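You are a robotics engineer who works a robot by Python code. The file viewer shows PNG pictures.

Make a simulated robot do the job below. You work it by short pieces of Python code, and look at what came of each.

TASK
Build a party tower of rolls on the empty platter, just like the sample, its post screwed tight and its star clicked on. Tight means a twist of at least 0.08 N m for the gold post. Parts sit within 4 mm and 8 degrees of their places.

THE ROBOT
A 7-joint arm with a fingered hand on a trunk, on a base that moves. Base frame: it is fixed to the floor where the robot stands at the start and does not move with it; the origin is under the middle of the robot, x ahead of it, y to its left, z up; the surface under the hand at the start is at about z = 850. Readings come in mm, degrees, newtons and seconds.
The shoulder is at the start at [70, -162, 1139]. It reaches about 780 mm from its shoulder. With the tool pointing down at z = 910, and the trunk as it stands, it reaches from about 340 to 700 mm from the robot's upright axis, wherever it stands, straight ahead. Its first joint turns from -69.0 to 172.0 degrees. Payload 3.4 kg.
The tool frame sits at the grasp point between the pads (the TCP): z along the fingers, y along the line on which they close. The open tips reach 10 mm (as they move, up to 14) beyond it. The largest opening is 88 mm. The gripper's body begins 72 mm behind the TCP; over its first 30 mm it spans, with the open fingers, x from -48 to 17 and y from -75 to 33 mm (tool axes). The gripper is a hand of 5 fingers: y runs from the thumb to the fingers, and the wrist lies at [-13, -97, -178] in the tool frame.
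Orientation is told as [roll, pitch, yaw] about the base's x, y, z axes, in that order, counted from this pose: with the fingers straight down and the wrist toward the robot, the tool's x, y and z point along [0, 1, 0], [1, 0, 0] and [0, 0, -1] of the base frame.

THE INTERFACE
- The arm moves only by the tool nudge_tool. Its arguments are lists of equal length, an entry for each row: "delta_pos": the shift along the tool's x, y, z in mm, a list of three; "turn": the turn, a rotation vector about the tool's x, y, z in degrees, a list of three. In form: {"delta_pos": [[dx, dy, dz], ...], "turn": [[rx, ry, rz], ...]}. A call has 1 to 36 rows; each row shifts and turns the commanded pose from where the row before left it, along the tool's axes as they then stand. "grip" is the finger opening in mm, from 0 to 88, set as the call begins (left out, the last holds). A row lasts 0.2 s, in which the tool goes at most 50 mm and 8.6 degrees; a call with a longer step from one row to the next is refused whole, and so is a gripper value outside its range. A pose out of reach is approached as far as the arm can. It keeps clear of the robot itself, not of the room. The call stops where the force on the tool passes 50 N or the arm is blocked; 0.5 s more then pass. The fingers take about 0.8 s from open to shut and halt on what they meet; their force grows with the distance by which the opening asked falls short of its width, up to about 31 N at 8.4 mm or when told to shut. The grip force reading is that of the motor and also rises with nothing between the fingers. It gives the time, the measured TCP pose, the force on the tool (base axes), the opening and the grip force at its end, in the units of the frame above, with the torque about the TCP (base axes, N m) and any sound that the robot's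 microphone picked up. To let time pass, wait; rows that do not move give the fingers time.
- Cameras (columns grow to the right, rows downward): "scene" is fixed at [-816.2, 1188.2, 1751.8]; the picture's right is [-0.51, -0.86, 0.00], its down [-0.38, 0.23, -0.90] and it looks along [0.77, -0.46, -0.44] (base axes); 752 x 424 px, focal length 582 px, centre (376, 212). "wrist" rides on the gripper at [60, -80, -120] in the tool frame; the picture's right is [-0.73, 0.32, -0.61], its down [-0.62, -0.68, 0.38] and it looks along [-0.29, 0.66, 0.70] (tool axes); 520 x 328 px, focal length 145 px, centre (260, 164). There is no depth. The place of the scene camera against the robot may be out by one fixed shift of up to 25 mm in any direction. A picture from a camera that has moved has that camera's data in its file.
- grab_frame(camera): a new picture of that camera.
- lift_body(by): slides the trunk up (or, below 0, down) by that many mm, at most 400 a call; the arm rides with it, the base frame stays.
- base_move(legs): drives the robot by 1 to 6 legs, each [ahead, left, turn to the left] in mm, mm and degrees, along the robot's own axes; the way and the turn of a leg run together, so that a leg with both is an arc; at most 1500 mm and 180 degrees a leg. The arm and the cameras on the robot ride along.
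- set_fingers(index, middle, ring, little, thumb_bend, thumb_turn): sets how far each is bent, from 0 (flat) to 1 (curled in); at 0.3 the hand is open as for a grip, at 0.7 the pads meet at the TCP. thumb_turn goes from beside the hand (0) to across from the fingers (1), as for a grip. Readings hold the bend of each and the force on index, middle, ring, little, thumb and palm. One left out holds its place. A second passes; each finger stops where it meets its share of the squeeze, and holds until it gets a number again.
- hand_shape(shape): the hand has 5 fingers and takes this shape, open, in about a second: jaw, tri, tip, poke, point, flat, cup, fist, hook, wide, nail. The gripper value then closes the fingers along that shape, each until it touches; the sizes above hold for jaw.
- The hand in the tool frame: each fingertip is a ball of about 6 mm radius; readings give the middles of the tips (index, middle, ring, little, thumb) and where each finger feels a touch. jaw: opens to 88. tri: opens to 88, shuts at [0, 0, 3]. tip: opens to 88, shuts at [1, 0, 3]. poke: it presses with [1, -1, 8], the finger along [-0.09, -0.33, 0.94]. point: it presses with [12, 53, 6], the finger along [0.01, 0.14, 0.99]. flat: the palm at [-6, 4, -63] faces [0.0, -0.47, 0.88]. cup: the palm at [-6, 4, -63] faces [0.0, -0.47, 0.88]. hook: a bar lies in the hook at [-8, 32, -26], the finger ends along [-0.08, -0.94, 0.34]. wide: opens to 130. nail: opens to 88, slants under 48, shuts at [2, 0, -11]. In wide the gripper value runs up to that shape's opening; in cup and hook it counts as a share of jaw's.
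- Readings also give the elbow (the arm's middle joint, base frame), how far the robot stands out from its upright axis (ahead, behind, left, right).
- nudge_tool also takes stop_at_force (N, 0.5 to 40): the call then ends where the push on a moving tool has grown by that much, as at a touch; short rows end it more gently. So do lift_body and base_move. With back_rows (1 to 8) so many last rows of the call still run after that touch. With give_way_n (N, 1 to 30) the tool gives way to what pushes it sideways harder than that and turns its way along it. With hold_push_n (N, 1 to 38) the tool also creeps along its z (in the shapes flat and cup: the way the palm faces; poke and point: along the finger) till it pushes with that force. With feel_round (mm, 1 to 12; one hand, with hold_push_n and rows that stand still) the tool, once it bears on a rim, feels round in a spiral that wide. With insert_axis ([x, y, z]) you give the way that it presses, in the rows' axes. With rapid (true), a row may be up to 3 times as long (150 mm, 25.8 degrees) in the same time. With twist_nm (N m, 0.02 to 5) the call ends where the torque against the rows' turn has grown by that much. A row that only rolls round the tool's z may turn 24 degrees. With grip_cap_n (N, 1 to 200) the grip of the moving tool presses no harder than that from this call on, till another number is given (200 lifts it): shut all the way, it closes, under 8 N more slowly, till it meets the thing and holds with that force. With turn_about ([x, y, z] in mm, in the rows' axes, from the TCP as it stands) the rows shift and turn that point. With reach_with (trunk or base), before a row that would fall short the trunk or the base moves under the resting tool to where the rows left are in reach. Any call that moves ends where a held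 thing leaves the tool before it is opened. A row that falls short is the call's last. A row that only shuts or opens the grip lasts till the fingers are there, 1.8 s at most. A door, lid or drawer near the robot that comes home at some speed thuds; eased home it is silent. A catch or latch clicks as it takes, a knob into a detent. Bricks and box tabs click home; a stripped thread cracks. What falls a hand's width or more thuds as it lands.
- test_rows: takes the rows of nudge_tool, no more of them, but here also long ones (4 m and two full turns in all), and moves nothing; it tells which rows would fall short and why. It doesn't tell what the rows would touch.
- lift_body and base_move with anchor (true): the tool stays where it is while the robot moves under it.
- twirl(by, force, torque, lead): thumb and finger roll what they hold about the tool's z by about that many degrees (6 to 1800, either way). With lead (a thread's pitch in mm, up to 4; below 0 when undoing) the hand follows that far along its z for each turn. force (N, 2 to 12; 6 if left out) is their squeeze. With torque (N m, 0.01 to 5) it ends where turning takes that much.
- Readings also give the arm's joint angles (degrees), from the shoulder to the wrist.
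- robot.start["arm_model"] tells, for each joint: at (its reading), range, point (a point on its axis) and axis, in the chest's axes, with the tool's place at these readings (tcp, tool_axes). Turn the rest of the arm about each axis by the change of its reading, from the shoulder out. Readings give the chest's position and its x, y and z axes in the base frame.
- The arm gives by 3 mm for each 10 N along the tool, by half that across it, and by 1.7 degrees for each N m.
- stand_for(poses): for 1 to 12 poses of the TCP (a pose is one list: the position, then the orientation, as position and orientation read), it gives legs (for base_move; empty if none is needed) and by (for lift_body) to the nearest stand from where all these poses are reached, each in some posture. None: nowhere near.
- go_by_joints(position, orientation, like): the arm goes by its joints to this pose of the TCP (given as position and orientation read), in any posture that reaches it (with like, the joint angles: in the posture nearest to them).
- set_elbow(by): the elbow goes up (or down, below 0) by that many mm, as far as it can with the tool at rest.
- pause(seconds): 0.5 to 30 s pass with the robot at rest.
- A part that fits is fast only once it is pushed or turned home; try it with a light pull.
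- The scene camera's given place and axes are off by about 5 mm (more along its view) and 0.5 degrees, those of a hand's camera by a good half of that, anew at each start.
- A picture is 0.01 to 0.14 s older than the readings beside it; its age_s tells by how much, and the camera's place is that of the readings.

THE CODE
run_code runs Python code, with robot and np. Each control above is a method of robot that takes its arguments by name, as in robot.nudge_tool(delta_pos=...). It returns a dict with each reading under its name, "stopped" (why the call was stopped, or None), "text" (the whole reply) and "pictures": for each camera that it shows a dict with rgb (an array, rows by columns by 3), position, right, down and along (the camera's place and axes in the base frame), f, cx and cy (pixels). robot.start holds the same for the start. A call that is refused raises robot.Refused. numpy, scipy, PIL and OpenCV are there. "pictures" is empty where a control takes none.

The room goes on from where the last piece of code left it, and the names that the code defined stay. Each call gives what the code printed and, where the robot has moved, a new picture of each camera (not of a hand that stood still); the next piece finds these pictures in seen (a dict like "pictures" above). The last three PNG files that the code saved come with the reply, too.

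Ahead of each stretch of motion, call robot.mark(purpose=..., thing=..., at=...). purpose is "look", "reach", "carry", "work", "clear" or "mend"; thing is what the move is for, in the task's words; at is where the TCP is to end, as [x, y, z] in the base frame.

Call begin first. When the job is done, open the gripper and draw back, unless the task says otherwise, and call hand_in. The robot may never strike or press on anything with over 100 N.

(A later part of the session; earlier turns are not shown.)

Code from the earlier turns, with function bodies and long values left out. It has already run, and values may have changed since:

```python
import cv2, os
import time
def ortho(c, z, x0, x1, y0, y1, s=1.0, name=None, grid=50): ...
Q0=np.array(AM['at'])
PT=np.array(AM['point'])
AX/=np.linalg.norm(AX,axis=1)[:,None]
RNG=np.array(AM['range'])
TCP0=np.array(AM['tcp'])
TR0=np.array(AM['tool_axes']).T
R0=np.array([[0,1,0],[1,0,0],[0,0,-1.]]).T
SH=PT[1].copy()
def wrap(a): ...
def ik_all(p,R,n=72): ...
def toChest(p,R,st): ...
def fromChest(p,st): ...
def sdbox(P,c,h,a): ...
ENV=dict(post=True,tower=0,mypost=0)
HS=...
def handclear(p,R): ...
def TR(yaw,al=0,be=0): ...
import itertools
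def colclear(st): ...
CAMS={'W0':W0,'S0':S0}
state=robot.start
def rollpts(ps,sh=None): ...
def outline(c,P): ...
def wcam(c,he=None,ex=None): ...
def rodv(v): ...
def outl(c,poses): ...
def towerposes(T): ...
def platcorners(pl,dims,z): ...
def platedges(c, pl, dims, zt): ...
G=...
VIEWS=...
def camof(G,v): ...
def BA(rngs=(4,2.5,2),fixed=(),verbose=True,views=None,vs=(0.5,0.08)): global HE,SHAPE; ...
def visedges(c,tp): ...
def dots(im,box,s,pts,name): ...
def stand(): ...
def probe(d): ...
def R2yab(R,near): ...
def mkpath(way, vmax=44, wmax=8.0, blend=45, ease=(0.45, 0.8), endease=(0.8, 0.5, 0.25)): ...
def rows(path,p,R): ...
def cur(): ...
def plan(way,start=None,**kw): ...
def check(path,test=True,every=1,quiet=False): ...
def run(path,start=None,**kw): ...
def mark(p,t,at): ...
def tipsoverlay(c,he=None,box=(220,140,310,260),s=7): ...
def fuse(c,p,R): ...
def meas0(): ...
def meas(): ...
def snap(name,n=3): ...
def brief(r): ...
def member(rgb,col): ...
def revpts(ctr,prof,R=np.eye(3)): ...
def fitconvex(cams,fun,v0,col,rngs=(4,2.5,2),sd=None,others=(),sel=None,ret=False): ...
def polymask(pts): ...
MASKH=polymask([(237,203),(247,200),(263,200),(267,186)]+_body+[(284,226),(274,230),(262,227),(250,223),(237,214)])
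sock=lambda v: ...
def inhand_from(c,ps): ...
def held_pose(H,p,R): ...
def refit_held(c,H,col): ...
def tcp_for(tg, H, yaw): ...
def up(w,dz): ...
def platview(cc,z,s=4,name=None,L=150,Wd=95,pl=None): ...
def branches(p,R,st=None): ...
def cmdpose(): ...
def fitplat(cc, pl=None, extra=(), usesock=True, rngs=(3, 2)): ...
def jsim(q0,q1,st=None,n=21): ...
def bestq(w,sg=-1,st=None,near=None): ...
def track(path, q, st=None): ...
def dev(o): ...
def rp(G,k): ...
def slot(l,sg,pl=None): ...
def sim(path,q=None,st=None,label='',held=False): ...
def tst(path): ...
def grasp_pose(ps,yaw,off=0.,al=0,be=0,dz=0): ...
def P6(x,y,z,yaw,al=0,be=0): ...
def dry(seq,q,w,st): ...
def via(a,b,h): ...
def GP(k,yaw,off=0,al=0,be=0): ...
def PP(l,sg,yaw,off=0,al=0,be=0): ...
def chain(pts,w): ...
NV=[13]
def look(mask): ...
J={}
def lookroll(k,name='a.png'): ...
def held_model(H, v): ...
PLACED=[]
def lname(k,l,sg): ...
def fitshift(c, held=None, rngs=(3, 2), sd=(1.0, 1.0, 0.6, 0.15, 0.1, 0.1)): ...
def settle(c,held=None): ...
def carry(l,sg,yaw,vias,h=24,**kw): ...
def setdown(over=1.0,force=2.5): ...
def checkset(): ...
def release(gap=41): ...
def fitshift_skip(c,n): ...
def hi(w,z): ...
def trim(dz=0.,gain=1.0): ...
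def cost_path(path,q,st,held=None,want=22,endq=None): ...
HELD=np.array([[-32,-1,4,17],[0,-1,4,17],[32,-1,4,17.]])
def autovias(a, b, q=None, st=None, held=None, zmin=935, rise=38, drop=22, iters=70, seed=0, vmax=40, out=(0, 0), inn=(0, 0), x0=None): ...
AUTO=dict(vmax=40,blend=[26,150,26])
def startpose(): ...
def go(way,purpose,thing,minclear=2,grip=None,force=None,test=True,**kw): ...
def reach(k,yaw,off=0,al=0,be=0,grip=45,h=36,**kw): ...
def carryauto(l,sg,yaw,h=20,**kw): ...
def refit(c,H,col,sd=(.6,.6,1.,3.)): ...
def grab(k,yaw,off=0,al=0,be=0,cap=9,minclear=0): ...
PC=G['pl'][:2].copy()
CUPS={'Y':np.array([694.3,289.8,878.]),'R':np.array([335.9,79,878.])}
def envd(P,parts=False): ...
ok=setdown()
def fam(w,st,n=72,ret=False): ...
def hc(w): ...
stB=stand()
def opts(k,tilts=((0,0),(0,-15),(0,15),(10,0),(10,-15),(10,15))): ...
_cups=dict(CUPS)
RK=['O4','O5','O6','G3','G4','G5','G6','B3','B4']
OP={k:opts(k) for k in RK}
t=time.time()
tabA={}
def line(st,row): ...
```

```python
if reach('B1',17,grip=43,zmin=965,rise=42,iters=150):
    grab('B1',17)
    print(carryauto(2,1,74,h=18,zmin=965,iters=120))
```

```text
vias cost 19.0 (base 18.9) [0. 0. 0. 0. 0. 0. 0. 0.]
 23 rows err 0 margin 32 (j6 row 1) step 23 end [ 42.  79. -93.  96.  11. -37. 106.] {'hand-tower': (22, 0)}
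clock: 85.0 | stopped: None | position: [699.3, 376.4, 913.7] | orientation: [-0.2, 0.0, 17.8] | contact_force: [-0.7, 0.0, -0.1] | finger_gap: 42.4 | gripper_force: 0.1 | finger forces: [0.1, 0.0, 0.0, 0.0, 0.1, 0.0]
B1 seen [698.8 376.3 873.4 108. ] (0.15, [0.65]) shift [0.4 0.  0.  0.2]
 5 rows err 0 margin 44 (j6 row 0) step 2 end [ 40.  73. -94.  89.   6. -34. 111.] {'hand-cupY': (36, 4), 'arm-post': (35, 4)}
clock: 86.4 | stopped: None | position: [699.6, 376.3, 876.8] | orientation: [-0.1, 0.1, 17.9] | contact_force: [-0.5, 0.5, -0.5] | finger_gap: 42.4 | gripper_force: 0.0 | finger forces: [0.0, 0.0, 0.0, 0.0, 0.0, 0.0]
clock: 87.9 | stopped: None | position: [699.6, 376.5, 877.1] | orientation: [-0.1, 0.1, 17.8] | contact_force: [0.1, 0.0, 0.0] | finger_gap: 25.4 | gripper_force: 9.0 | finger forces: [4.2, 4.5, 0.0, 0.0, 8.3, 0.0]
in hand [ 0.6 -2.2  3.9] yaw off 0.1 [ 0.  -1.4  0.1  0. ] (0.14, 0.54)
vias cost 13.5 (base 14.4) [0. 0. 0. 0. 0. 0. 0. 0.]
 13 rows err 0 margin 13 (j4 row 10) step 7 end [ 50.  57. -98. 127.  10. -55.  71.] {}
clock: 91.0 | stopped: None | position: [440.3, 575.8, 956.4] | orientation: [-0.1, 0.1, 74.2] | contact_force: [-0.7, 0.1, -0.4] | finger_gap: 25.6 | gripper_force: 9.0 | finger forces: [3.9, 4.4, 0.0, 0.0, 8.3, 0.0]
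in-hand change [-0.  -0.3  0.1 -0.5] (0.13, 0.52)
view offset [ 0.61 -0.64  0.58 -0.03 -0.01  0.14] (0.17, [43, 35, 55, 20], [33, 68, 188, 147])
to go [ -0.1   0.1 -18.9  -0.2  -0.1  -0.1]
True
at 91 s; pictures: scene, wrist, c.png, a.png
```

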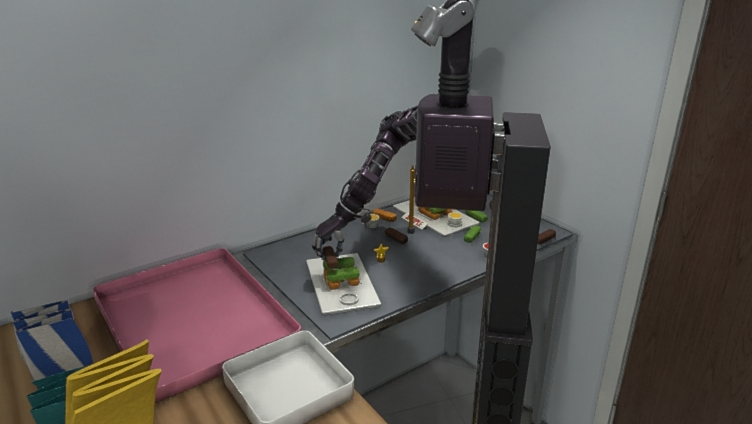

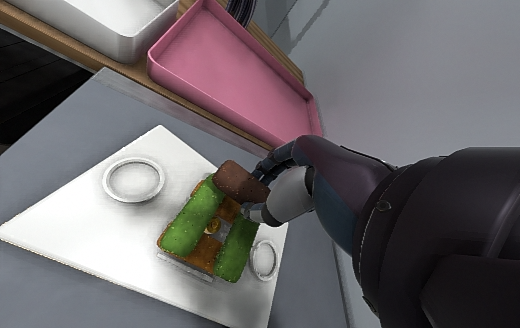

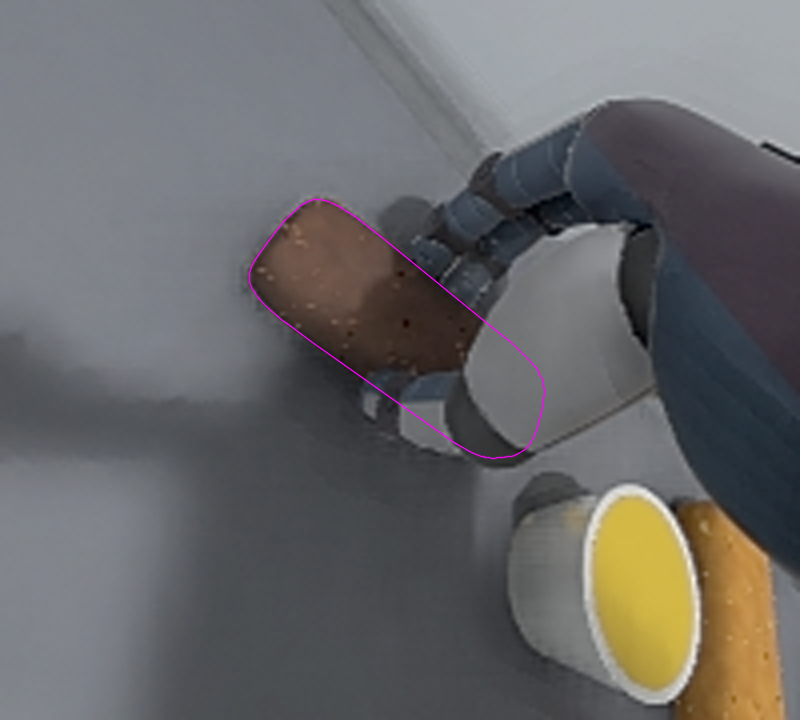

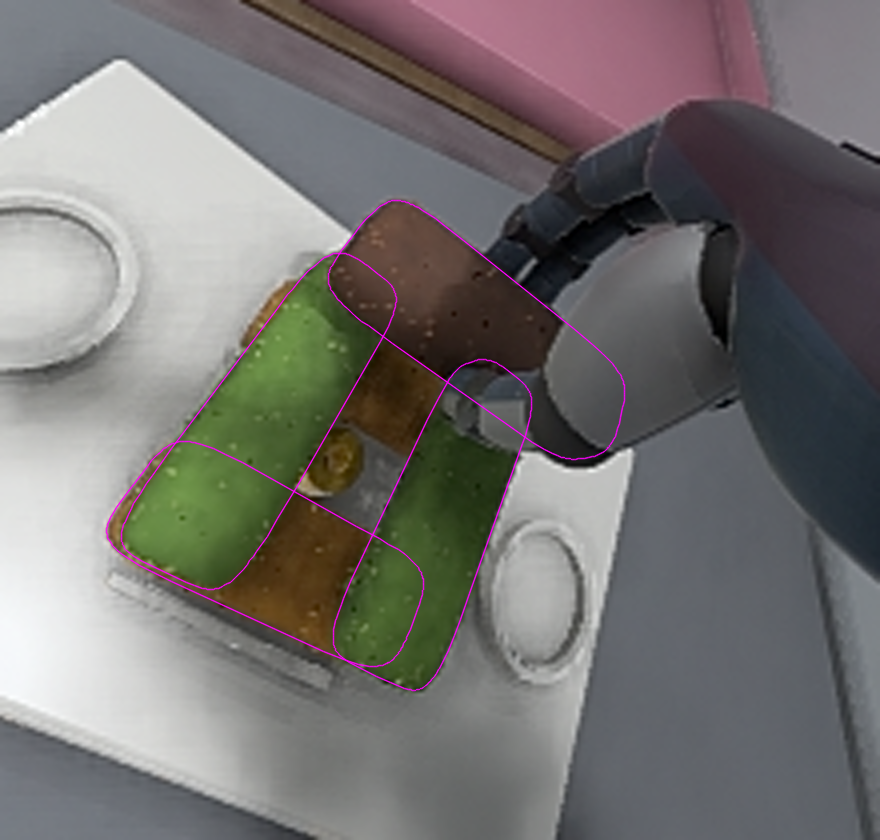

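```python
def addheldview():
    c=CAMS['W%d'%NV[0]];hp=held_pose(J['H2'],*c['tcp']);m=np.zeros((328,520),np.uint8);cv2.fillPoly(m,[outline(wcam(c),rollpts(hp))[0].round().astype(np.int32)],1)
    cV=dict(c);cV['mask']=MASKH|(cv2.dilate(m,np.ones((5,5),np.uint8))>0);VIEWS[c['name']]=dict(c=cV,rolls=list(PLACED[-5:]),plats=('pl',))
addheldview()
ok=setdown(over=1.8);print(ok)
if ok: release()
def dryauto(seq,q,w,st,iters=100):
    for nm,b,h,held,zmin in seq:
        v=autovias(w,up(b,h),q=q,st=st,held=held,zmin=zmin,iters=iters);pa=mkpath([w]+v+[up(b,h)],**AUTO);q,_,_=sim(pa,q,st,nm)
        q,_,_=sim(mkpath([pa[-1],b],vmax=18),q,st,'   down');w=b
    return q,w
if ok:
  q=np.array(state['joint angles']);w=cur()
  for al,be in((0,-15),(0,-22),(8,-15)):
    print('---',al,be);dryauto([('B2',GP('B2',-81,0,al,be),36,None,985),('L3',PP(2,-1,74,0,al,be),30,HELD,990)],q,w,stand())
```

```text
6 rows err 0 margin 17 (j4 row 0) step 0 end [ 49.  56. -99. 123.   7. -53.  73.] {'hand-tower': (30, 5)}
clock: 92.9 | stopped: stopped in row 6: the force on the tool changed by as much as was asked; the commanded pose now lies on the row's line, as far along as the tool got | position: [442.6, 577.1, 939.0] | orientation: [0.0, -0.1, 73.5] | contact_force: [0.2, -0.1, 1.4] | finger_gap: 25.6 | gripper_force: 8.9 | finger forces: [4.1, 4.7, 0.1, 0.1, 8.5, 0.0]
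view offset [ 0.32 -0.3   0.1   0.02 -0.17  0.17] (0.17, [46, 65, 51, 20], [41, 74, 180, 152])
at set-down: error xyz, yaw, pitch [ 1.   1.   0.5 -0.1 -1.4] (0.14, 0.47) dz tcp 62.0
True
clock: 94.1 | stopped: None | position: [442.6, 577.1, 938.6] | orientation: [0.0, -0.1, 73.5] | contact_force: [-0.9, 0.6, 0.7] | finger_gap: 41.5 | gripper_force: 0.1 | finger forces: [0.0, 0.0, 0.1, 0.0, 0.0, 0.0]
released: error [0.9 0.7] yaw -2.1 (0.21, [0.44])
--- 0 -15
vias cost 56.5 (base 21.1) [  0.   0.  20. 182. -39. -54.  15.  -5.]
B2 28 rows err 8 margin 0 (j6 row 19) step 17 end [  84.   67. -146.   99.   80.  -69.  164.] {'hand-post': (17, 25), 'hand-tower': (26, 0)}
   down 5 rows err 0 margin 0 (j3 row 0) step 2 end [  76.   61. -145.   91.   82.  -63.  163.] {'hand-post': (17, 0)}
vias cost 86.5 (base 20.4) [  0.   0. 153. 380.   6.  23.  18.  -9.]
L3 26 rows err 21 margin 0 (j3 row 22) step 35 end [  52.   56. -112.  139.   -6.  -80.   75.] {'hand-post': (17, 0), 'hand-tower': (32, 25)}
   down 4 rows err 0 margin 1 (j6 row 0) step 2 end [  49.   54. -113.  134.  -10.  -77.   77.] {'hand-tower': (2, 3)}
--- 0 -22
vias cost 53.4 (base 21.1) [  2.   0.  28.  75. -15. -46.  18.   7.]
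B2 26 rows err 9 margin 0 (j6 row 19) step 19 end [  83.   65. -146.   92.   88.  -70.  153.] {'hand-post': (18, 23), 'hand-tower': (25, 0)}
   down 5 rows err 0 margin 1 (j3 row 0) step 2 end [  75.   60. -144.   85.   91.  -64.  151.] {'hand-post': (18, 0)}
vias cost 291.3 (base 20.5) [  0.  17.  66. 286.  -8. -34.  18.   7.]
L3 29 rows err 44 margin 0 (j3 row 2) step 53 end [ -8.  41. -43. 139. -14. -80.  27.] {'hand-post': (18, 0), 'hand-tower': (31, 28)}
   down 4 rows err 0 margin 2 (j6 row 0) step 2 end [ -9.  41. -44. 133. -17. -74.  29.] {'hand-tower': (1, 3)}
--- 8 -15
vias cost 36.3 (base 21.1) [  0.   0. -23.  71.  -4. -28.  10.   3.]
B2 24 rows err 0 margin 0 (j6 row 19) step 20 end [  87.   73. -147.  100.   80.  -63.  159.] {'hand-post': (13, 21), 'hand-tower': (26, 0)}
   down 5 rows err 0 margin 0 (j3 row 0) step 2 end [  78.   66. -146.   93.   83.  -56.  159.] {'hand-post': (13, 0)}
vias cost 41.6 (base 20.5) [  0.   0.  63.  98.  13. -37.  18.   8.]
L3 25 rows err 9 margin 0 (j3 row 1) step 11 end [  85.   35. -147.  138.    9.  -79.  104.] {'hand-post': (13, 0), 'hand-tower': (28, 24)}
   down 4 rows err 0 margin 0 (j3 row 2) step 2 end [  80.   34. -147.  133.    6.  -77.  105.] {'hand-tower': (-1, 3)}
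at 94 s; pictures: scene, wrist, b.png
```

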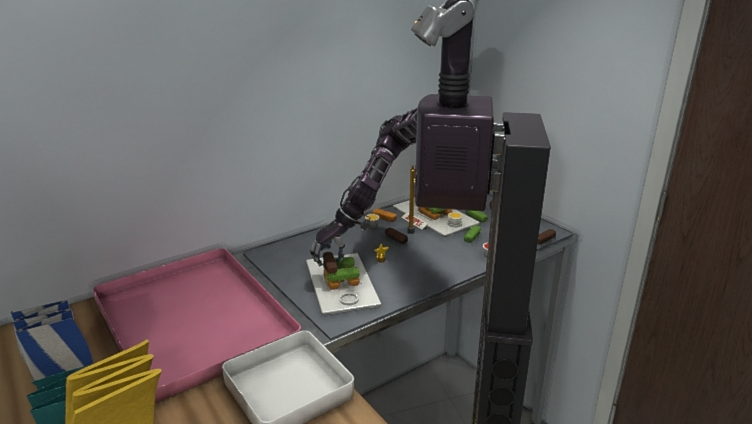

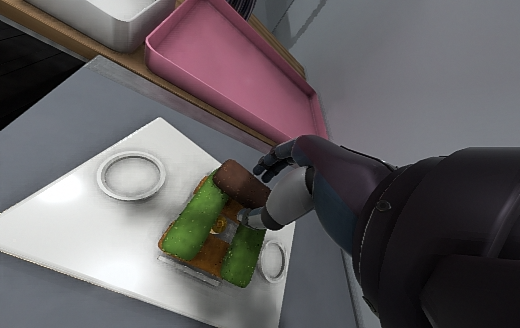

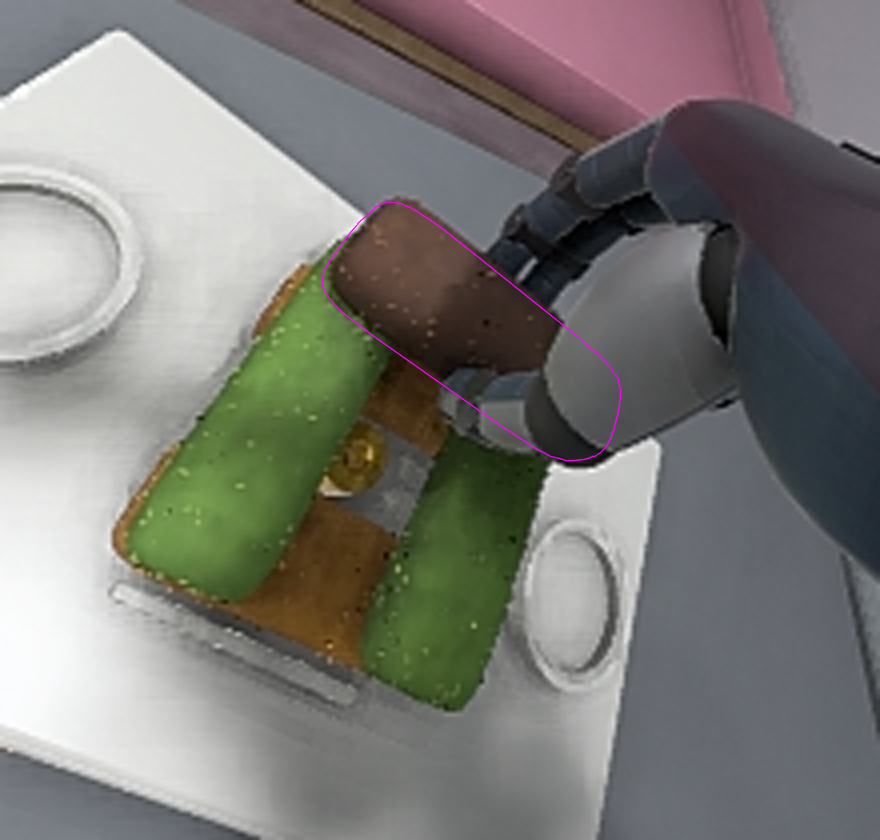

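```python
import shutil;print(shutil.which('gcc'),shutil.which('cc'),shutil.which('clang'),os.cpu_count())
lib14=r'''
KX=np.array([[[0,-a[2],a[1]],[a[2],0,-a[0]],[-a[1],a[0],0]] for a in AX]);KK=KX@KX
def fkb(q):
    N=len(q);th=np.radians(q-Q0);s=np.sin(th);c=1-np.cos(th);R=np.broadcast_to(np.eye(3),(N,3,3));p=np.broadcast_to(PT[0],(N,3));ps=np.empty((N,7,3));ax=np.empty((N,7,3))
    for i in range(7):
        ps[:,i]=p;ax[:,i]=R@AX[i];R=R+R@(s[:,i,None,None]*KX[i]+c[:,i,None,None]*KK[i]);p=p+R@((PT[i+1] if i<6 else TCP0)-PT[i])
    return p,R@TR0,ps,ax
def TRb(e):
    y,a,b=np.radians(e).T;N=len(e);o=np.zeros(N);l=np.ones(N)
    Z=np.stack([np.cos(y),-np.sin(y),o,np.sin(y),np.cos(y),o,o,o,l],1).reshape(N,3,3)
    X=np.stack([l,o,o,o,np.cos(a),-np.sin(a),o,np.sin(a),np.cos(a)],1).reshape(N,3,3)
    Y=np.stack([np.cos(b),o,np.sin(b),o,l,o,-np.sin(b),o,np.cos(b)],1).reshape(N,3,3)
    return Z@R0@Y@X
def rerr(Rt,R):
    M=Rt@np.transpose(R,(0,2,1));return 0.5*np.stack([M[:,2,1]-M[:,1,2],M[:,0,2]-M[:,2,0],M[:,1,0]-M[:,0,1]],1)
def trackb(paths,q,sts,sub=2):
    # paths (N,M,6) incl. the start pose; q (N,7); sts (N,4)
    N,M,_=paths.shape;q=q.copy();Rb=TRb(np.c_[sts[:,2],np.zeros((N,2))])@R0.T;org=np.c_[sts[:,:2],1138.3+sts[:,3]];RbT=np.transpose(Rb,(0,2,1))
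    Q=np.empty((N,M,7));ER=np.zeros((N,M));EL_=np.empty((N,M,3));WR_=np.empty((N,M,3));I6=1e-4*np.eye(6)
    p,R,ps,ax=fkb(q);Q[:,0]=q;EL_[:,0]=ps[:,3];WR_[:,0]=ps[:,5]
    for m in range(1,M):
        for s in list(np.arange(1,sub+1)/sub)+[1]:
            w=paths[:,m-1]*(1-s)+paths[:,m]*s;pt=(RbT@(w[:,:3]-org)[...,None])[...,0];Rt=RbT@TRb(w[:,3:])
            Jm=np.transpose(np.concatenate([np.cross(ax,p[:,None]-ps)/300,ax],2),(0,2,1));e=np.c_[(pt-p)/300,rerr(Rt,R)];free=np.ones((N,7));dq=np.zeros((N,7));ix=np.arange(N)
            for k in range(3):
                Jw=Jm[ix]*free[ix,None];d=np.degrees((np.transpose(Jw,(0,2,1))@np.linalg.solve(Jw@np.transpose(Jw,(0,2,1))+I6,e[ix,:,None]))[...,0]);dq[ix]=d
                bad=((q[ix]+d<RNG[:,0])&(d<0))|((q[ix]+d>RNG[:,1])&(d>0));b=bad.any(1)
                if not b.any(): break
                f=free[ix];f[bad]=0;free[ix]=f;ix=ix[b]
            q=np.clip(q+np.clip(dq,-20,20),RNG[:,0]-.5,RNG[:,1]+.5);p,R,ps,ax=fkb(q)
        Q[:,m]=q;ER[:,m]=np.linalg.norm(pt-p,axis=1)+5*np.degrees(np.linalg.norm(rerr(Rt,R),axis=1));EL_[:,m]=ps[:,3];WR_[:,m]=ps[:,5]
    return Q,ER,EL_,WR_,Rb,org
def selfd(B): return np.minimum(sdbox(B,np.array([20,0,-30.]),np.array([90,95,105.]),0),sdbox(B,np.array([20,0,200.]),np.array([80,60,110.]),0))
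def costb(paths,q,sts,held=None,want=22,skip=()):
    N,M,_=paths.shape;Q,ER,E,Wr,Rb,org=trackb(paths,q,sts);S_=HS if held is None else np.r_[HS,held]
    R=TRb(paths.reshape(-1,6)[:,3:]).reshape(N,M,3,3);P=np.einsum('nmij,kj->nmki',R,S_[:,:3])+paths[:,:,None,:3]
    near=np.minimum(np.linalg.norm(paths[...,:2]-paths[:,:1,:2],axis=2),np.linalg.norm(paths[...,:2]-paths[:,-1:,:2],axis=2));lim=np.minimum(want,8+near*.4);pen=np.zeros(N)
    for k,v in envd(P,True).items():
        if k in skip: continue
        x=np.maximum(0,lim-(v-S_[:,3]).min(2))
        if k=='tower' or k[:3]=='cup': x=x*(near>3)
        pen+=(x**2).sum(1)*.02
    s=np.linspace(0,1,6)[:,None];A=np.concatenate([SH+(E[:,:,None]-SH)*(.45+.55*s[::2]),E[:,:,None]+(Wr-E)[:,:,None]*s[:-1]],2);rad=np.r_[np.full(3,48.),48,np.full(4,42.)]
    Aw=np.einsum('nij,nmkj->nmki',Rb,A)+org[:,None,None];x=np.minimum((envd(Aw)-rad).min(2),Aw[...,2].min(2)-948);pen+=(np.maximum(0,30-x)**2).sum(1)*.02;armc=x.min(1)
    Pc=np.einsum('nji,nmkj->nmki',Rb,P-org[:,None,None]);x=np.minimum((selfd(A)-rad).min(2),(selfd(Pc)-S_[:,3]).min(2));pen+=(np.maximum(0,15-x)**2).sum(1)*.02
    m=np.minimum(Q-RNG[:,0],RNG[:,1]-Q);m[...,2]+=4;m=m.min(2);pen+=(np.maximum(0,6-m)**2).sum(1)*.015+np.maximum(0,10-m[:,-1])*.3
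    dq=np.abs(np.diff(Q,axis=1)).max(2);pen+=(np.maximum(0,dq-18)**2).sum(1)*.02+np.maximum(0,ER-.5).sum(1)
    d=np.diff(paths,axis=1);L=np.linalg.norm(d[...,:3],axis=2).sum(1)/40+np.linalg.norm(d[...,3:],axis=2).sum(1)/16
    return L+pen,pen,Q[:,-1]
SDX=np.array([25,25,55,55,40,25,7,7.,10,10])
def wayx(a,b,x,zmin,rise,drop,h):
    A=hi(a,max(a[2]+rise,zmin)+x[0]);B=hi(b,max(b[2]+h+drop,zmin)+x[1]);M=(A+B)/2;M[:3]+=x[2:5];M[2]=max(M[2],zmin);M[3]+=x[5];M[4:]+=x[6:8]
    return [A,M,B]
def fixedpath(a,v,b,h,M):
    pa=mkpath([a]+v+[up(b,h)],vmax=40,blend=[26,150,26],ease=(),endease=());pa=np.r_[a[None],pa];t=np.linspace(0,len(pa)-1,M-2)
    return np.r_[np.stack([np.interp(t,np.arange(len(pa)),pa[:,k]) for k in range(6)],1),[up(b,h/2),b]]
def cem(jobs,pop=24,gens=4,M=28,seed=0):
    # jobs: dicts a,b,q,st,held,zmin,rise,drop,h ; returns the best x, cost, penalty, end q of each
    rs=np.random.RandomState(seed);n=len(jobs);best=[(np.array(j.get('x0',np.zeros(10)),float),1e9,1e9,None) for j in jobs]
    for g in range(gens):
        X=np.array([b[0]+rs.randn(pop,10)*SDX*(rs.rand(pop,10)<.6)*(1.3*.7**g) for b in best]);X[:,0]=[b[0] for b in best]
        if pop>8: X[:,1:4]=X[:,:1]*np.array([.8,.5,0])[None,:,None]
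        X[...,:2]=np.maximum(X[...,:2],0);X[...,6:8]=np.clip(X[...,6:8],-18,18)
        paths=np.array([fixedpath(j['a'],wayx(j['a'],j['b'],x,j['zmin'],j['rise'],j['drop'],j['h']),j['b'],j['h'],M) for j,xs in zip(jobs,X) for x in xs])
        c,pen,qe=costb(paths,np.repeat([j['q'] for j in jobs],pop,0),np.repeat(np.array([j['st'] for j in jobs],float),pop,0),jobs[0]['held'],skip=jobs[0].get('skip',()))
        for i in range(n):
            k=c[i*pop:(i+1)*pop].argmin();best[i]=(X[i,k],c[i*pop+k],pen[i*pop+k],qe[i*pop+k])
    return best
def job(a,b,q,st,held=None,zmin=950,rise=40,drop=22,h=30,**kw): return dict(a=np.array(a,float),b=np.array(b,float),q=np.array(q,float),st=st,held=held,zmin=zmin,rise=rise,drop=drop,h=h,**kw)
'''
open('lib14.py','w').write(lib14);exec(lib14)
q=np.array(state['joint angles']);w=cur();t=time.time()
O=[(yaw,al,be,off) for yaw in(-81,99) for al in(0,8) for be in(0,-15,-25,-32) for off in(0,-15)]
O=[o for o in O if hc(GP('B2',o[0],o[3],o[1],o[2]))>8]
res1=cem([job(w,GP('B2',o[0],o[3],o[1],o[2]),q,stand(),zmin=985,h=36) for o in O],pop=40,gens=5)
res2=cem([job(GP('B2',o[0],o[3],o[1],o[2]),PP(2,-1,74,o[3],o[1],o[2]),b[3],stand(),HELD,zmin=960) for o,b in zip(O,res1)],pop=40,gens=5)
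for o,a,b in zip(O,res1,res2): print(o,int(hc(GP('B2',o[0],o[3],o[1],o[2]))),'cost %.0f pen %.0f'%a[1:3],a[3].round(0),'| %.0f pen %.0f'%b[1:3],b[3].round(0))
print(time.time()-t)
```

```text
None None None 2
(-81, 0, 0, 0) 17 cost 153 pen 130 [ 23. -18.  76. 102. -58. -70.  61.] | 153 pen 128 [-23.  23.  -7. 131.  21. -66.  -3.]
(-81, 0, 0, -15) 18 cost 132 pen 109 [ 24. -16.  75.  99. -59. -71.  63.] | 115 pen 90 [-23.  25. -11. 132.  17. -66.   1.]
(-81, 0, -15, 0) 17 cost 58 pen 34 [  76.   61. -145.   91.   82.  -63.  163.] | 31 pen 8 [  54.   52. -118.  134.  -10.  -77.   81.]
(-81, 0, -15, -15) 19 cost 39 pen 17 [  76.   61. -145.   88.   84.  -63.  160.] | 59 pen 37 [ 11.  51. -69. 134. -11. -75.  51.]
(-81, 0, -25, 0) 18 cost 45 pen 22 [  74.   58. -144.   82.   95.  -65.  146.] | 332 pen 306 [  3.  46. -61. 133. -19. -80.  40.]
(-81, 0, -25, -15) 20 cost 50 pen 27 [  74.   57. -144.   78.   97.  -66.  143.] | 166 pen 139 [ -9.  37. -48. 133. -23. -78.  27.]
(-81, 0, -32, 0) 18 cost 61 pen 39 [  71.   56. -143.   74.  104.  -69.  135.] | 406 pen 383 [  66.   52. -126.  135.   -4.  -81.   75.]
(-81, 0, -32, -15) 21 cost 58 pen 32 [  71.   54. -143.   69.  106.  -70.  131.] | 482 pen 454 [  81.   30. -147.  130.    6.  -81.   98.]
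(-81, 8, 0, 0) 14 cost 31 pen 9 [ -2.  73. -48. 104.  47. -78. 169.] | 21 pen 1 [  4.  54. -47. 130.  19. -65.  39.]
(-81, 8, 0, -15) 15 cost 27 pen 5 [ 22.  76. -75. 101.  52. -73. 171.] | 21 pen 1 [ 16.  56. -63. 132.  15. -65.  50.]
(-81, 8, -15, 0) 13 cost 32 pen 10 [  78.   66. -146.   93.   83.  -56.  159.] | 25 pen 3 [  80.   34. -147.  133.    6.  -77.  105.]
(-81, 8, -15, -15) 16 cost 26 pen 4 [  77.   66. -143.   89.   85.  -57.  155.] | 29 pen 8 [  80.   30. -147.  133.    7.  -80.  107.]
(-81, 8, -25, 0) 14 cost 29 pen 7 [  74.   64. -142.   83.   97.  -61.  141.] | 176 pen 152 [  80.   30. -146.  130.   11.  -81.  101.]
(-81, 8, -25, -15) 16 cost 25 pen 3 [  74.   62. -142.   79.  100.  -61.  138.] | 240 pen 217 [  81.   25. -147.  129.   14.  -81.  104.]
(-81, 8, -32, 0) 14 cost 30 pen 8 [  72.   60. -143.   74.  108.  -64.  129.] | 359 pen 336 [  82.   24. -147.  126.   17.  -81.  101.]
(-81, 8, -32, -15) 17 cost 27 pen 4 [  71.   58. -142.   70.  110.  -66.  126.] | 344 pen 319 [  82.   20. -147.  125.   21.  -81.  102.]
(99, 0, -25, -15) 15 cost 14 pen 0 [  50.   83. -140.   97.  -92.  -42.  126.] | 25 pen 10 [-18.  29. -36. 133. -23. -73.  16.]
(99, 0, -32, 0) 13 cost 14 pen 0 [  48.   81. -140.   96.  -86.  -49.  118.] | 32 pen 18 [-19.  27. -36. 131. -30. -73.  13.]
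(99, 0, -32, -15) 27 cost 14 pen 0 [  45.   81. -140.   98.  -85.  -51.  115.] | 28 pen 15 [-21.  23. -35. 131. -33. -72.  10.]
(99, 8, -25, 0) 11 cost 16 pen 2 [  47.   85. -130.  101.  -76.  -31.  110.] | 36 pen 23 [-24.   3. -15. 132. -20. -74. -17.]
(99, 8, -25, -15) 24 cost 14 pen 0 [  53.   85. -139.  103.  -74.  -35.  107.] | 56 pen 43 [-25.   1. -16. 132. -23. -73. -17.]
(99, 8, -32, 0) 22 cost 14 pen 0 [  50.   82. -139.  102.  -71.  -44.  103.] | 50 pen 38 [-25.   2. -18. 130. -30. -70. -15.]
(99, 8, -32, -15) 35 cost 14 pen 0 [  50.   82. -141.  104.  -69.  -47.  101.] | 38 pen 25 [-26.   0. -20. 130. -34. -70. -15.]
20.282692193984985
at 94 s; pictures: none, as the robot has not moved
```

```python
TILTS=((0,0),(0,-12),(0,12),(8,0),(8,-12),(0,-24),(14,0))
def options(k,st,nmax=6):
    a=rp(G,k)[3];out=[]
    for yaw in[a+90+180*i for i in range(-3,3) if -100<a+90+180*i<300]:
        got=0
        for al,be in TILTS:
            for off in((0,-15) if k=='B2' else (0,)):
                w=GP(k,yaw,off,al,be)
                if hc(w)>=6 and fam(w,st,36)>3: out.append((round(yaw),al,be,off));got+=1;break
            if got>=3: break
    return out
def survey(st,keys,layers=((4,74),(5,164)),pop=16,gens=3):
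    res={}
    for l,py in layers:
        ENV['tower']=872+25*(l+1);a=PP(l,1,py);q=fam(a,st,ret=True)[1];O=[(k,o) for k in keys for o in options(k,st)]
        z=ENV['tower']+35
        r1=cem([job(a,GP(k,o[0],o[3],o[1],o[2]),q,st,zmin=z,h=36) for k,o in O],pop=pop,gens=gens,M=24)
        r2=cem([job(GP(k,o[0],o[3],o[1],o[2]),PP(l,-1,py,o[3],o[1],o[2]),b[3],st,HELD,zmin=z) for (k,o),b in zip(O,r1)],pop=pop,gens=gens,M=24)
        for k in keys:
            c=sorted([(round(a_[1]+b_[1]+.5*o[1]+.1*abs(o[2])),round(a_[2]+b_[2]),o) for (kk,o),a_,b_ in zip(O,r1,r2) if kk==k]);res[(k,py)]=c[0] if c else None
    return res
_tw=ENV['tower'];CUPS.clear();t=time.time()
KEYS=['B2','B3','B4','O3','O4','O5','O6','G3','G4','G5','G6'];SV={}
for st in[(200,230,25,230),(150,220,30,200)]:
    SV[st]=survey(st,KEYS);print(st,int(colclear(st)),time.time()-t)
    for k in KEYS: print('  ',k,SV[st][(k,74)],SV[st][(k,164)])
ENV['tower']=_tw;CUPS.update(_cups)
```

```text
(200, 230, 25, 230) 43 19.285117387771606
   B2 (52, 21, (99, 0, -24, -15)) (37, 1, (99, 0, -24, -15))
   B3 (146, 93, (57, 0, -12, 0)) (67, 5, (57, 0, -24, 0))
   B4 (94, 34, (189, 0, 12, 0)) (102, 47, (189, 0, 12, 0))
   O3 (54, 6, (-66, 0, 0, 0)) (64, 3, (-66, 0, 0, 0))
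   O4 (87, 33, (94, 0, -24, 0)) (61, 1, (94, 8, -12, 0))
   O5 (134, 63, (51, 8, -12, 0)) (280, 215, (51, 8, 0, 0))
   O6 (56, 3, (144, 0, 12, 0)) (50, 2, (144, 0, 12, 0))
   G3 (56, 3, (209, 0, 12, 0)) (48, 6, (209, 0, 12, 0))
   G4 (75, 20, (197, 0, -12, 0)) (83, 35, (197, 0, -12, 0))
   G5 (71, 18, (92, 8, 0, 0)) (61, 9, (92, 0, 12, 0))
   G6 (314, 241, (-71, 8, -12, 0)) (417, 334, (-71, 8, -12, 0))
(150, 220, 30, 200) 82 36.99268984794617
   B2 (37, 5, (99, 0, -24, -15)) (37, 0, (99, 0, -24, -15))
   B3 (70, 12, (57, 8, -12, 0)) (63, 1, (57, 0, -24, 0))
   B4 (76, 13, (189, 0, 12, 0)) (66, 8, (189, 0, 12, 0))
   O3 (54, 5, (-66, 0, 0, 0)) (65, 3, (-66, 0, 0, 0))
   O4 None None
   O5 (94, 32, (51, 8, -12, 0)) (71, 5, (51, 0, -12, 0))
   O6 (63, 5, (144, 8, 0, 0)) (56, 3, (144, 8, 0, 0))
   G3 (57, 3, (209, 0, 12, 0)) (74, 30, (209, 0, 12, 0))
   G4 (62, 6, (197, 0, -12, 0)) (49, 3, (197, 0, -12, 0))
   G5 (59, 12, (92, 0, -12, 0)) (55, 3, (92, 0, -12, 0))
   G6 (687, 617, (-71, 0, -24, 0)) (381, 298, (-71, 0, -24, 0))
at 94 s; pictures: none, as the robot has not moved
```

```python
ortho(camof(G,'W0'),G['zt'][0],280,860,-330,30,2.2,'a.png',grid=20);
ortho(camof(G,'W1'),G['zt'][0],480,880,-330,30,2.2,'b.png',grid=20);
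w=GP('G6',-71)
for st in[(150,220,30,200),(150,220,30,120),(150,280,0,150),(150,200,0,200),(150,200,-20,200)]:
    pc_,Rc=toChest(w[:3],TR(*w[3:]),st);r_=ik_all(pc_,Rc,36);print(st)
    if r_ is None: continue
    for q,e,m in zip(*r_[:3]):
        if q[5]<0 and q[2]<60: print('   ',q.round(0),fromChest(e,st).round(0),int(m))
```

```text
(150, 220, 30, 200)
    [-63.  36.  29. 107.   9. -64. 108.] [ 210. -153. 1206.] 3
    [-58.  30.  33. 107.   8. -65.  98.] [ 192. -133. 1181.] 7
    [-54.  24.  38. 107.   6. -66.  89.] [ 179. -109. 1156.] 12
    [-48.  18.  43. 107.   5. -67.  80.] [ 173.  -83. 1132.] 14
    [-43.  13.  48. 107.   3. -68.  71.] [ 172.  -55. 1108.] 13
    [-37.   8.  54. 107.   2. -68.  61.] [ 177.  -26. 1087.] 13
    [-31.   4.  60. 107.   0. -68.  52.] [ 188.    3. 1068.] 12
(150, 220, 30, 120)
    [ -59.  114.  -50.  121.   -2.  -50. -146.] [ 521.  -88. 1296.] 7
    [ -41.  109.  -61.  121.    2.  -50. -158.] [ 493. -114. 1308.] 14
    [ -16.  106.  -79.  121.    6.  -51. -170.] [ 461. -138. 1314.] 2
    [  39.  109. -119.  121.   12.  -54.  167.] [ 390. -174. 1309.] 4
    [  57.  113. -130.  121.   15.  -56.  156.] [ 353. -186. 1299.] 15
    [  71.  119. -136.  121.   17.  -59.  146.] [ 317. -192. 1283.] 10
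    [  81.  125. -139.  121.   18.  -61.  136.] [ 282. -194. 1263.] 8
    [  89.  131. -140.  121.   19.  -64.  126.] [ 250. -191. 1239.] 7
    [  97.  137. -139.  121.   19.  -67.  116.] [ 222. -183. 1211.] 8
    [ 104.  143. -137.  121.   18.  -70.  107.] [ 198. -171. 1182.] 4
    [-63.  26.  48. 121.  16. -76.  88.] [ 168. -132. 1119.] 3
    [-56.  21.  51. 121.  14. -78.  79.] [ 161. -108. 1087.] 2
    [-50.  16.  55. 121.  12. -80.  70.] [ 161.  -82. 1057.] 0
(150, 280, 0, 150)
    [  69.   84. -121.  107.   25.  -61.  131.] [ 267. -185. 1255.] 20
    [ -0.  83. -45. 107.  24. -64. 123.] [ 240. -185. 1231.] 16
    [-22.  77. -17. 107.  23. -68. 114.] [ 215. -179. 1204.] 13
    [-27.  69.  -6. 107.  21. -71. 105.] [ 195. -169. 1176.] 10
    [-27.  62.   2. 107.  18. -74.  97.] [ 179. -154. 1147.] 7
    [-26.  55.   8. 107.  15. -76.  88.] [ 168. -135. 1118.] 4
    [-24.  47.  13. 107.  12. -78.  80.] [ 162. -112. 1090.] 2
    [-21.  40.  18. 107.   8. -80.  71.] [ 161.  -86. 1064.] 1
    [-18.  33.  22. 107.   5. -81.  63.] [ 166.  -59. 1040.] 0
    [-11.  20.  33. 107.  -3. -81.  45.] [ 191.   -1. 1004.] 0
    [ -6.  14.  38. 107.  -7. -80.  37.] [210.  27. 992.] 0
    [ -1.   8.  44. 107. -10. -79.  28.] [234.  54. 986.] 2
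    [  4.   3.  50. 107. -14. -77.  19.] [260.  79. 984.] 3
    [ 10.  -1.  57. 107. -17. -75.  11.] [289. 101. 987.] 6
(150, 200, 0, 200)
    [  1. -11.  46. 109. -23. -67.  24.] [ 244.   77. 1031.] 12
    [  7. -16.  54. 109. -24. -64.  16.] [ 272.  100. 1039.] 7
    [  72.   67. -136.  109.   22.  -68.  154.] [ 346. -237. 1275.] 10
    [  55.   71. -114.  109.   20.  -71.  146.] [ 315. -244. 1257.] 9
    [ 31.  72. -84. 109.  18. -74. 137.] [ 284. -246. 1236.] 6
    [  9.  70. -57. 109.  15. -77. 128.] [ 255. -242. 1214.] 4
    [ -5.  65. -37. 109.  12. -79. 120.] [ 229. -233. 1189.] 2
    [-13.  58. -24. 109.   9. -80. 111.] [ 206. -217. 1165.] 0
    [-17.  21.  14. 109. -10. -80.  67.] [ 162.  -80. 1058.] 1
    [-15.  14.  19. 109. -13. -78.  59.] [ 169.  -46. 1045.] 2
    [-12.   7.  26. 109. -16. -76.  50.] [ 181.  -13. 1035.] 5
    [ -9.   1.  32. 109. -19. -73.  42.] [ 198.   19. 1030.] 7
    [ -4.  -5.  39. 109. -21. -70.  33.] [ 219.   50. 1028.] 10
(150, 200, -20, 200)
    [  6. -15.  25. 100. -32. -65.  26.] [ 238.   71. 1042.] 7
    [ 10. -22.  33. 100. -34. -61.  18.] [ 262.   93. 1053.] 1
    [  82.   37. -145.  100.   32.  -64.  153.] [ 337. -223. 1279.] 1
    [  76.   42. -134.  100.   30.  -69.  145.] [ 310. -235. 1260.] 12
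    [  68.   47. -122.  100.   27.  -73.  138.] [ 283. -242. 1239.] 8
    [  58.   50. -108.  100.   23.  -76.  130.] [ 258. -243. 1216.] 4
    [ 47.  51. -92. 100.  19. -79. 122.] [ 234. -238. 1191.] 1
    [  1.  12.  -4. 100. -18. -79.  57.] [ 169.  -46. 1037.] 1
    [  1.   5.   3. 100. -22. -77.  49.] [ 181.  -13. 1031.] 4
    [  2.  -2.  10. 100. -26. -73.  41.] [ 197.   17. 1030.] 7
    [  3.  -9.  18. 100. -29. -69.  34.] [ 216.   46. 1034.] 11
at 94 s; pictures: a.png, b.png
```

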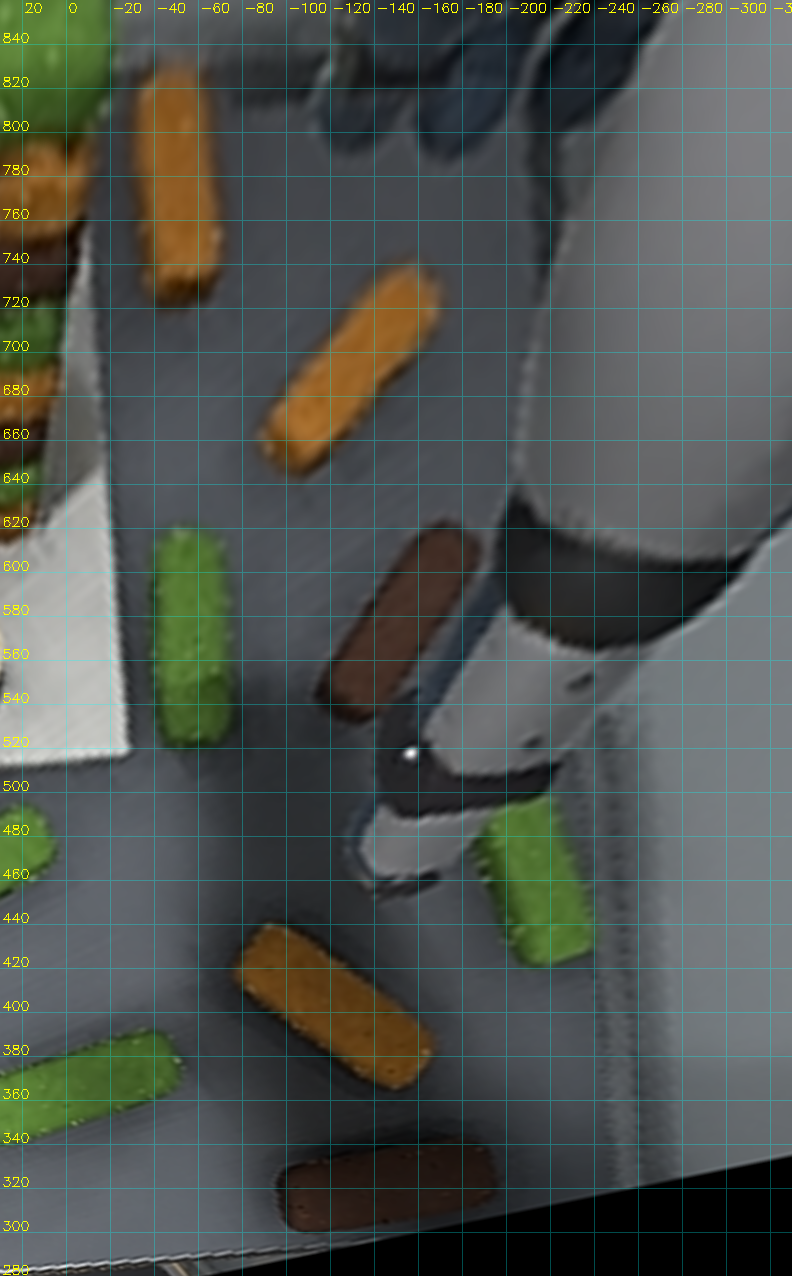

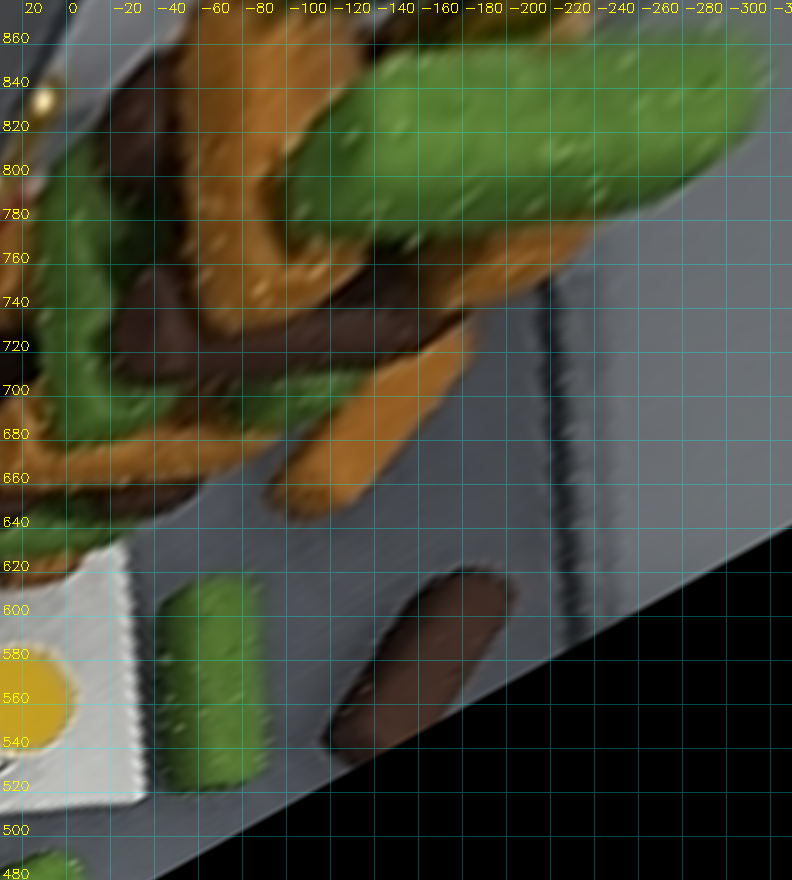

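```python
WRt=(np.array([460,-257,0.]),np.array([-np.sin(np.radians(4.9)),np.cos(np.radians(4.9)),0]))
_tw=ENV['tower'];CUPS.clear();t=time.time()
for st in[(200,280,15,150),(220,290,0,170),(160,280,10,130),(220,260,15,200)]:
    SV[st]=survey(st,KEYS,pop=20,gens=4);print(st,int(colclear(st)),time.time()-t)
    for k in KEYS: print('  ',k,SV[st][(k,74)],SV[st][(k,164)])
ENV['tower']=_tw;CUPS.update(_cups)
```

```text
(200, 280, 15, 150) 60 32.40857458114624
   B2 (123, 87, (99, 0, -24, -15)) (70, 31, (99, 0, -24, -15))
   B3 (72, 12, (57, 14, 0, 0)) (63, 1, (57, 0, -24, 0))
   B4 (383, 318, (9, 14, 0, 0)) (549, 475, (9, 14, 0, 0))
   O3 (53, 4, (-66, 0, 0, 0)) (64, 3, (-66, 0, 0, 0))
   O4 (56, 1, (94, 8, -12, 0)) (60, 1, (94, 0, -24, 0))
   O5 (77, 16, (51, 8, 0, 0)) (69, 0, (51, 8, -12, 0))
   O6 (72, 17, (144, 0, 0, 0)) (55, 8, (144, 0, 0, 0))
   G3 (137, 85, (209, 0, 12, 0)) (247, 203, (209, 0, 12, 0))
   G4 (349, 295, (17, 0, 12, 0)) (480, 418, (17, 0, 12, 0))
   G5 (55, 5, (92, 0, 0, 0)) (50, 0, (92, 0, 0, 0))
   G6 (283, 214, (-71, 0, 12, 0)) (87, 3, (-71, 0, 0, 0))
Traceback (most recent call last):
  File "code59", line 5, in <module>
    SV[st]=survey(st,KEYS,pop=20,gens=4);print(st,int(colclear(st)),time.time()-t)
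           ~~~~~~^^^^^^^^^^^^^^^^^^^^^^^
  File "code57", line 18, in survey
    r1=cem([job(a,GP(k,o[0],o[3],o[1],o[2]),q,st,zmin=z,h=36) for k,o in O],pop=pop,gens=gens,M=24)
ValueError: operands could not be broadcast together with shapes (1080,) (7,)
at 94 s; pictures: none, as the robot has not moved
```

```python
ENV['tower']=_tw;CUPS.update(_cups)
def survey2(st,items,pop=20,gens=4):
    res={};tw=ENV['tower']
    for l,py,keys in items:
        ENV['tower']=872+25*(l+1);a=PP(l,1,py);q=fam(a,st,ret=True)[1];O=[(k,o) for k in keys for o in options(k,st)];z=ENV['tower']+35
        if q is None or not O: continue
        r1=cem([job(a,GP(k,o[0],o[3],o[1],o[2]),q,st,zmin=z,h=36) for k,o in O],pop=pop,gens=gens,M=24)
        r2=cem([job(GP(k,o[0],o[3],o[1],o[2]),PP(l,-1,py,o[3],o[1],o[2]),b[3],st,HELD,zmin=z) for (k,o),b in zip(O,r1)],pop=pop,gens=gens,M=24)
        for k in keys:
            c=sorted([(round(a_[1]+b_[1]+.5*o[1]+.15*abs(o[2])),round(a_[2]+b_[2]),o) for (kk,o),a_,b_ in zip(O,r1,r2) if kk==k]);res[(k,l)]=c[0] if c else None
    ENV['tower']=tw
    return res
CUPS.clear();t=time.time()
for st in[(100,220,45,200),(120,190,35,200),(100,180,45,160),(150,200,42,240),(100,250,35,170),(140,220,35,180),(60,200,40,160),(120,150,50,200)]:
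    r_=survey2(st,[(2,74,['B4']),(3,164,['O6','O3']),(4,74,['G3','G4']),(5,164,['B2','B3'])]);print(st,int(colclear(st)),' '.join('%s:%s'%(k[0],str(v).replace(' ','')) for k,v in r_.items()))
print(time.time()-t)
CUPS.update(_cups)
```

```text
(100, 220, 45, 200) 99 B4:(62,5,(189,0,12,0)) O6:(50,4,(144,0,-12,0)) O3:(42,0,(114,14,0,0)) G3:(56,3,(209,0,0,0)) G4:(57,5,(197,0,0,0)) B2:(38,1,(99,0,-24,-15)) B3:(64,0,(57,8,-12,0))
(120, 190, 35, 200) 104 B4:(63,4,(189,0,12,0)) O6:(78,26,(144,14,0,0)) O3:(50,5,(114,14,0,0)) G3:(55,2,(209,0,12,0)) G4:(54,2,(197,0,0,0)) B2:(38,0,(99,0,-24,-15)) B3:(66,2,(57,8,-12,0))
(100, 180, 45, 160) 103 B4:(62,4,(189,0,12,0)) O6:(47,4,(144,0,0,0)) O3:(54,8,(114,14,0,0)) G3:(60,5,(209,8,0,0)) G4:(63,7,(197,0,-12,0)) B2:(37,0,(99,0,-24,-15)) B3:(66,1,(57,8,-12,0))
(150, 200, 42, 240) 58 B4:(56,1,(189,0,0,0)) O6:(56,6,(144,0,-12,0)) O3:(46,3,(114,14,0,0)) G3:(50,8,(29,0,12,0)) G4:(62,10,(197,0,0,0)) B2:(38,0,(99,0,-24,-15)) B3:(70,4,(57,14,0,0))
(100, 250, 35, 170) 118 B4:(62,4,(189,0,12,0)) O6:(52,5,(144,8,0,0)) O3:(42,0,(114,14,0,0)) G3:(58,16,(29,0,12,0)) G4:(61,4,(197,8,0,0)) B2:(38,0,(99,0,-24,-15)) B3:(63,0,(57,0,-24,0))
(140, 220, 35, 180) 81 B4:(187,129,(189,0,-12,0)) O6:(51,1,(144,8,-12,0)) O3:(63,0,(-66,8,0,0)) G3:(66,8,(209,8,0,0)) G4:(99,45,(197,0,0,0)) B2:(38,0,(99,0,-24,-15)) B3:(64,1,(57,0,-24,0))
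(60, 200, 40, 160) 152 B4:(57,2,(189,0,0,0)) O6:(49,4,(144,0,0,0)) O3:(73,14,(-66,0,0,0)) G3:(55,11,(29,0,12,0)) G4:(57,3,(197,0,-12,0)) B2:(38,0,(99,0,-24,-15)) B3:(63,0,(57,0,-24,0))
(120, 150, 50, 200) 75 B4:(61,4,(189,0,12,0)) O6:(111,55,(144,14,0,0)) O3:(53,10,(114,14,0,0)) G3:(56,1,(209,8,0,0)) G4:(65,10,(197,0,-12,0)) B2:(38,0,(99,0,-24,-15)) B3:(92,26,(57,14,0,0))
102.46357107162476
at 94 s; pictures: none, as the robot has not moved
```

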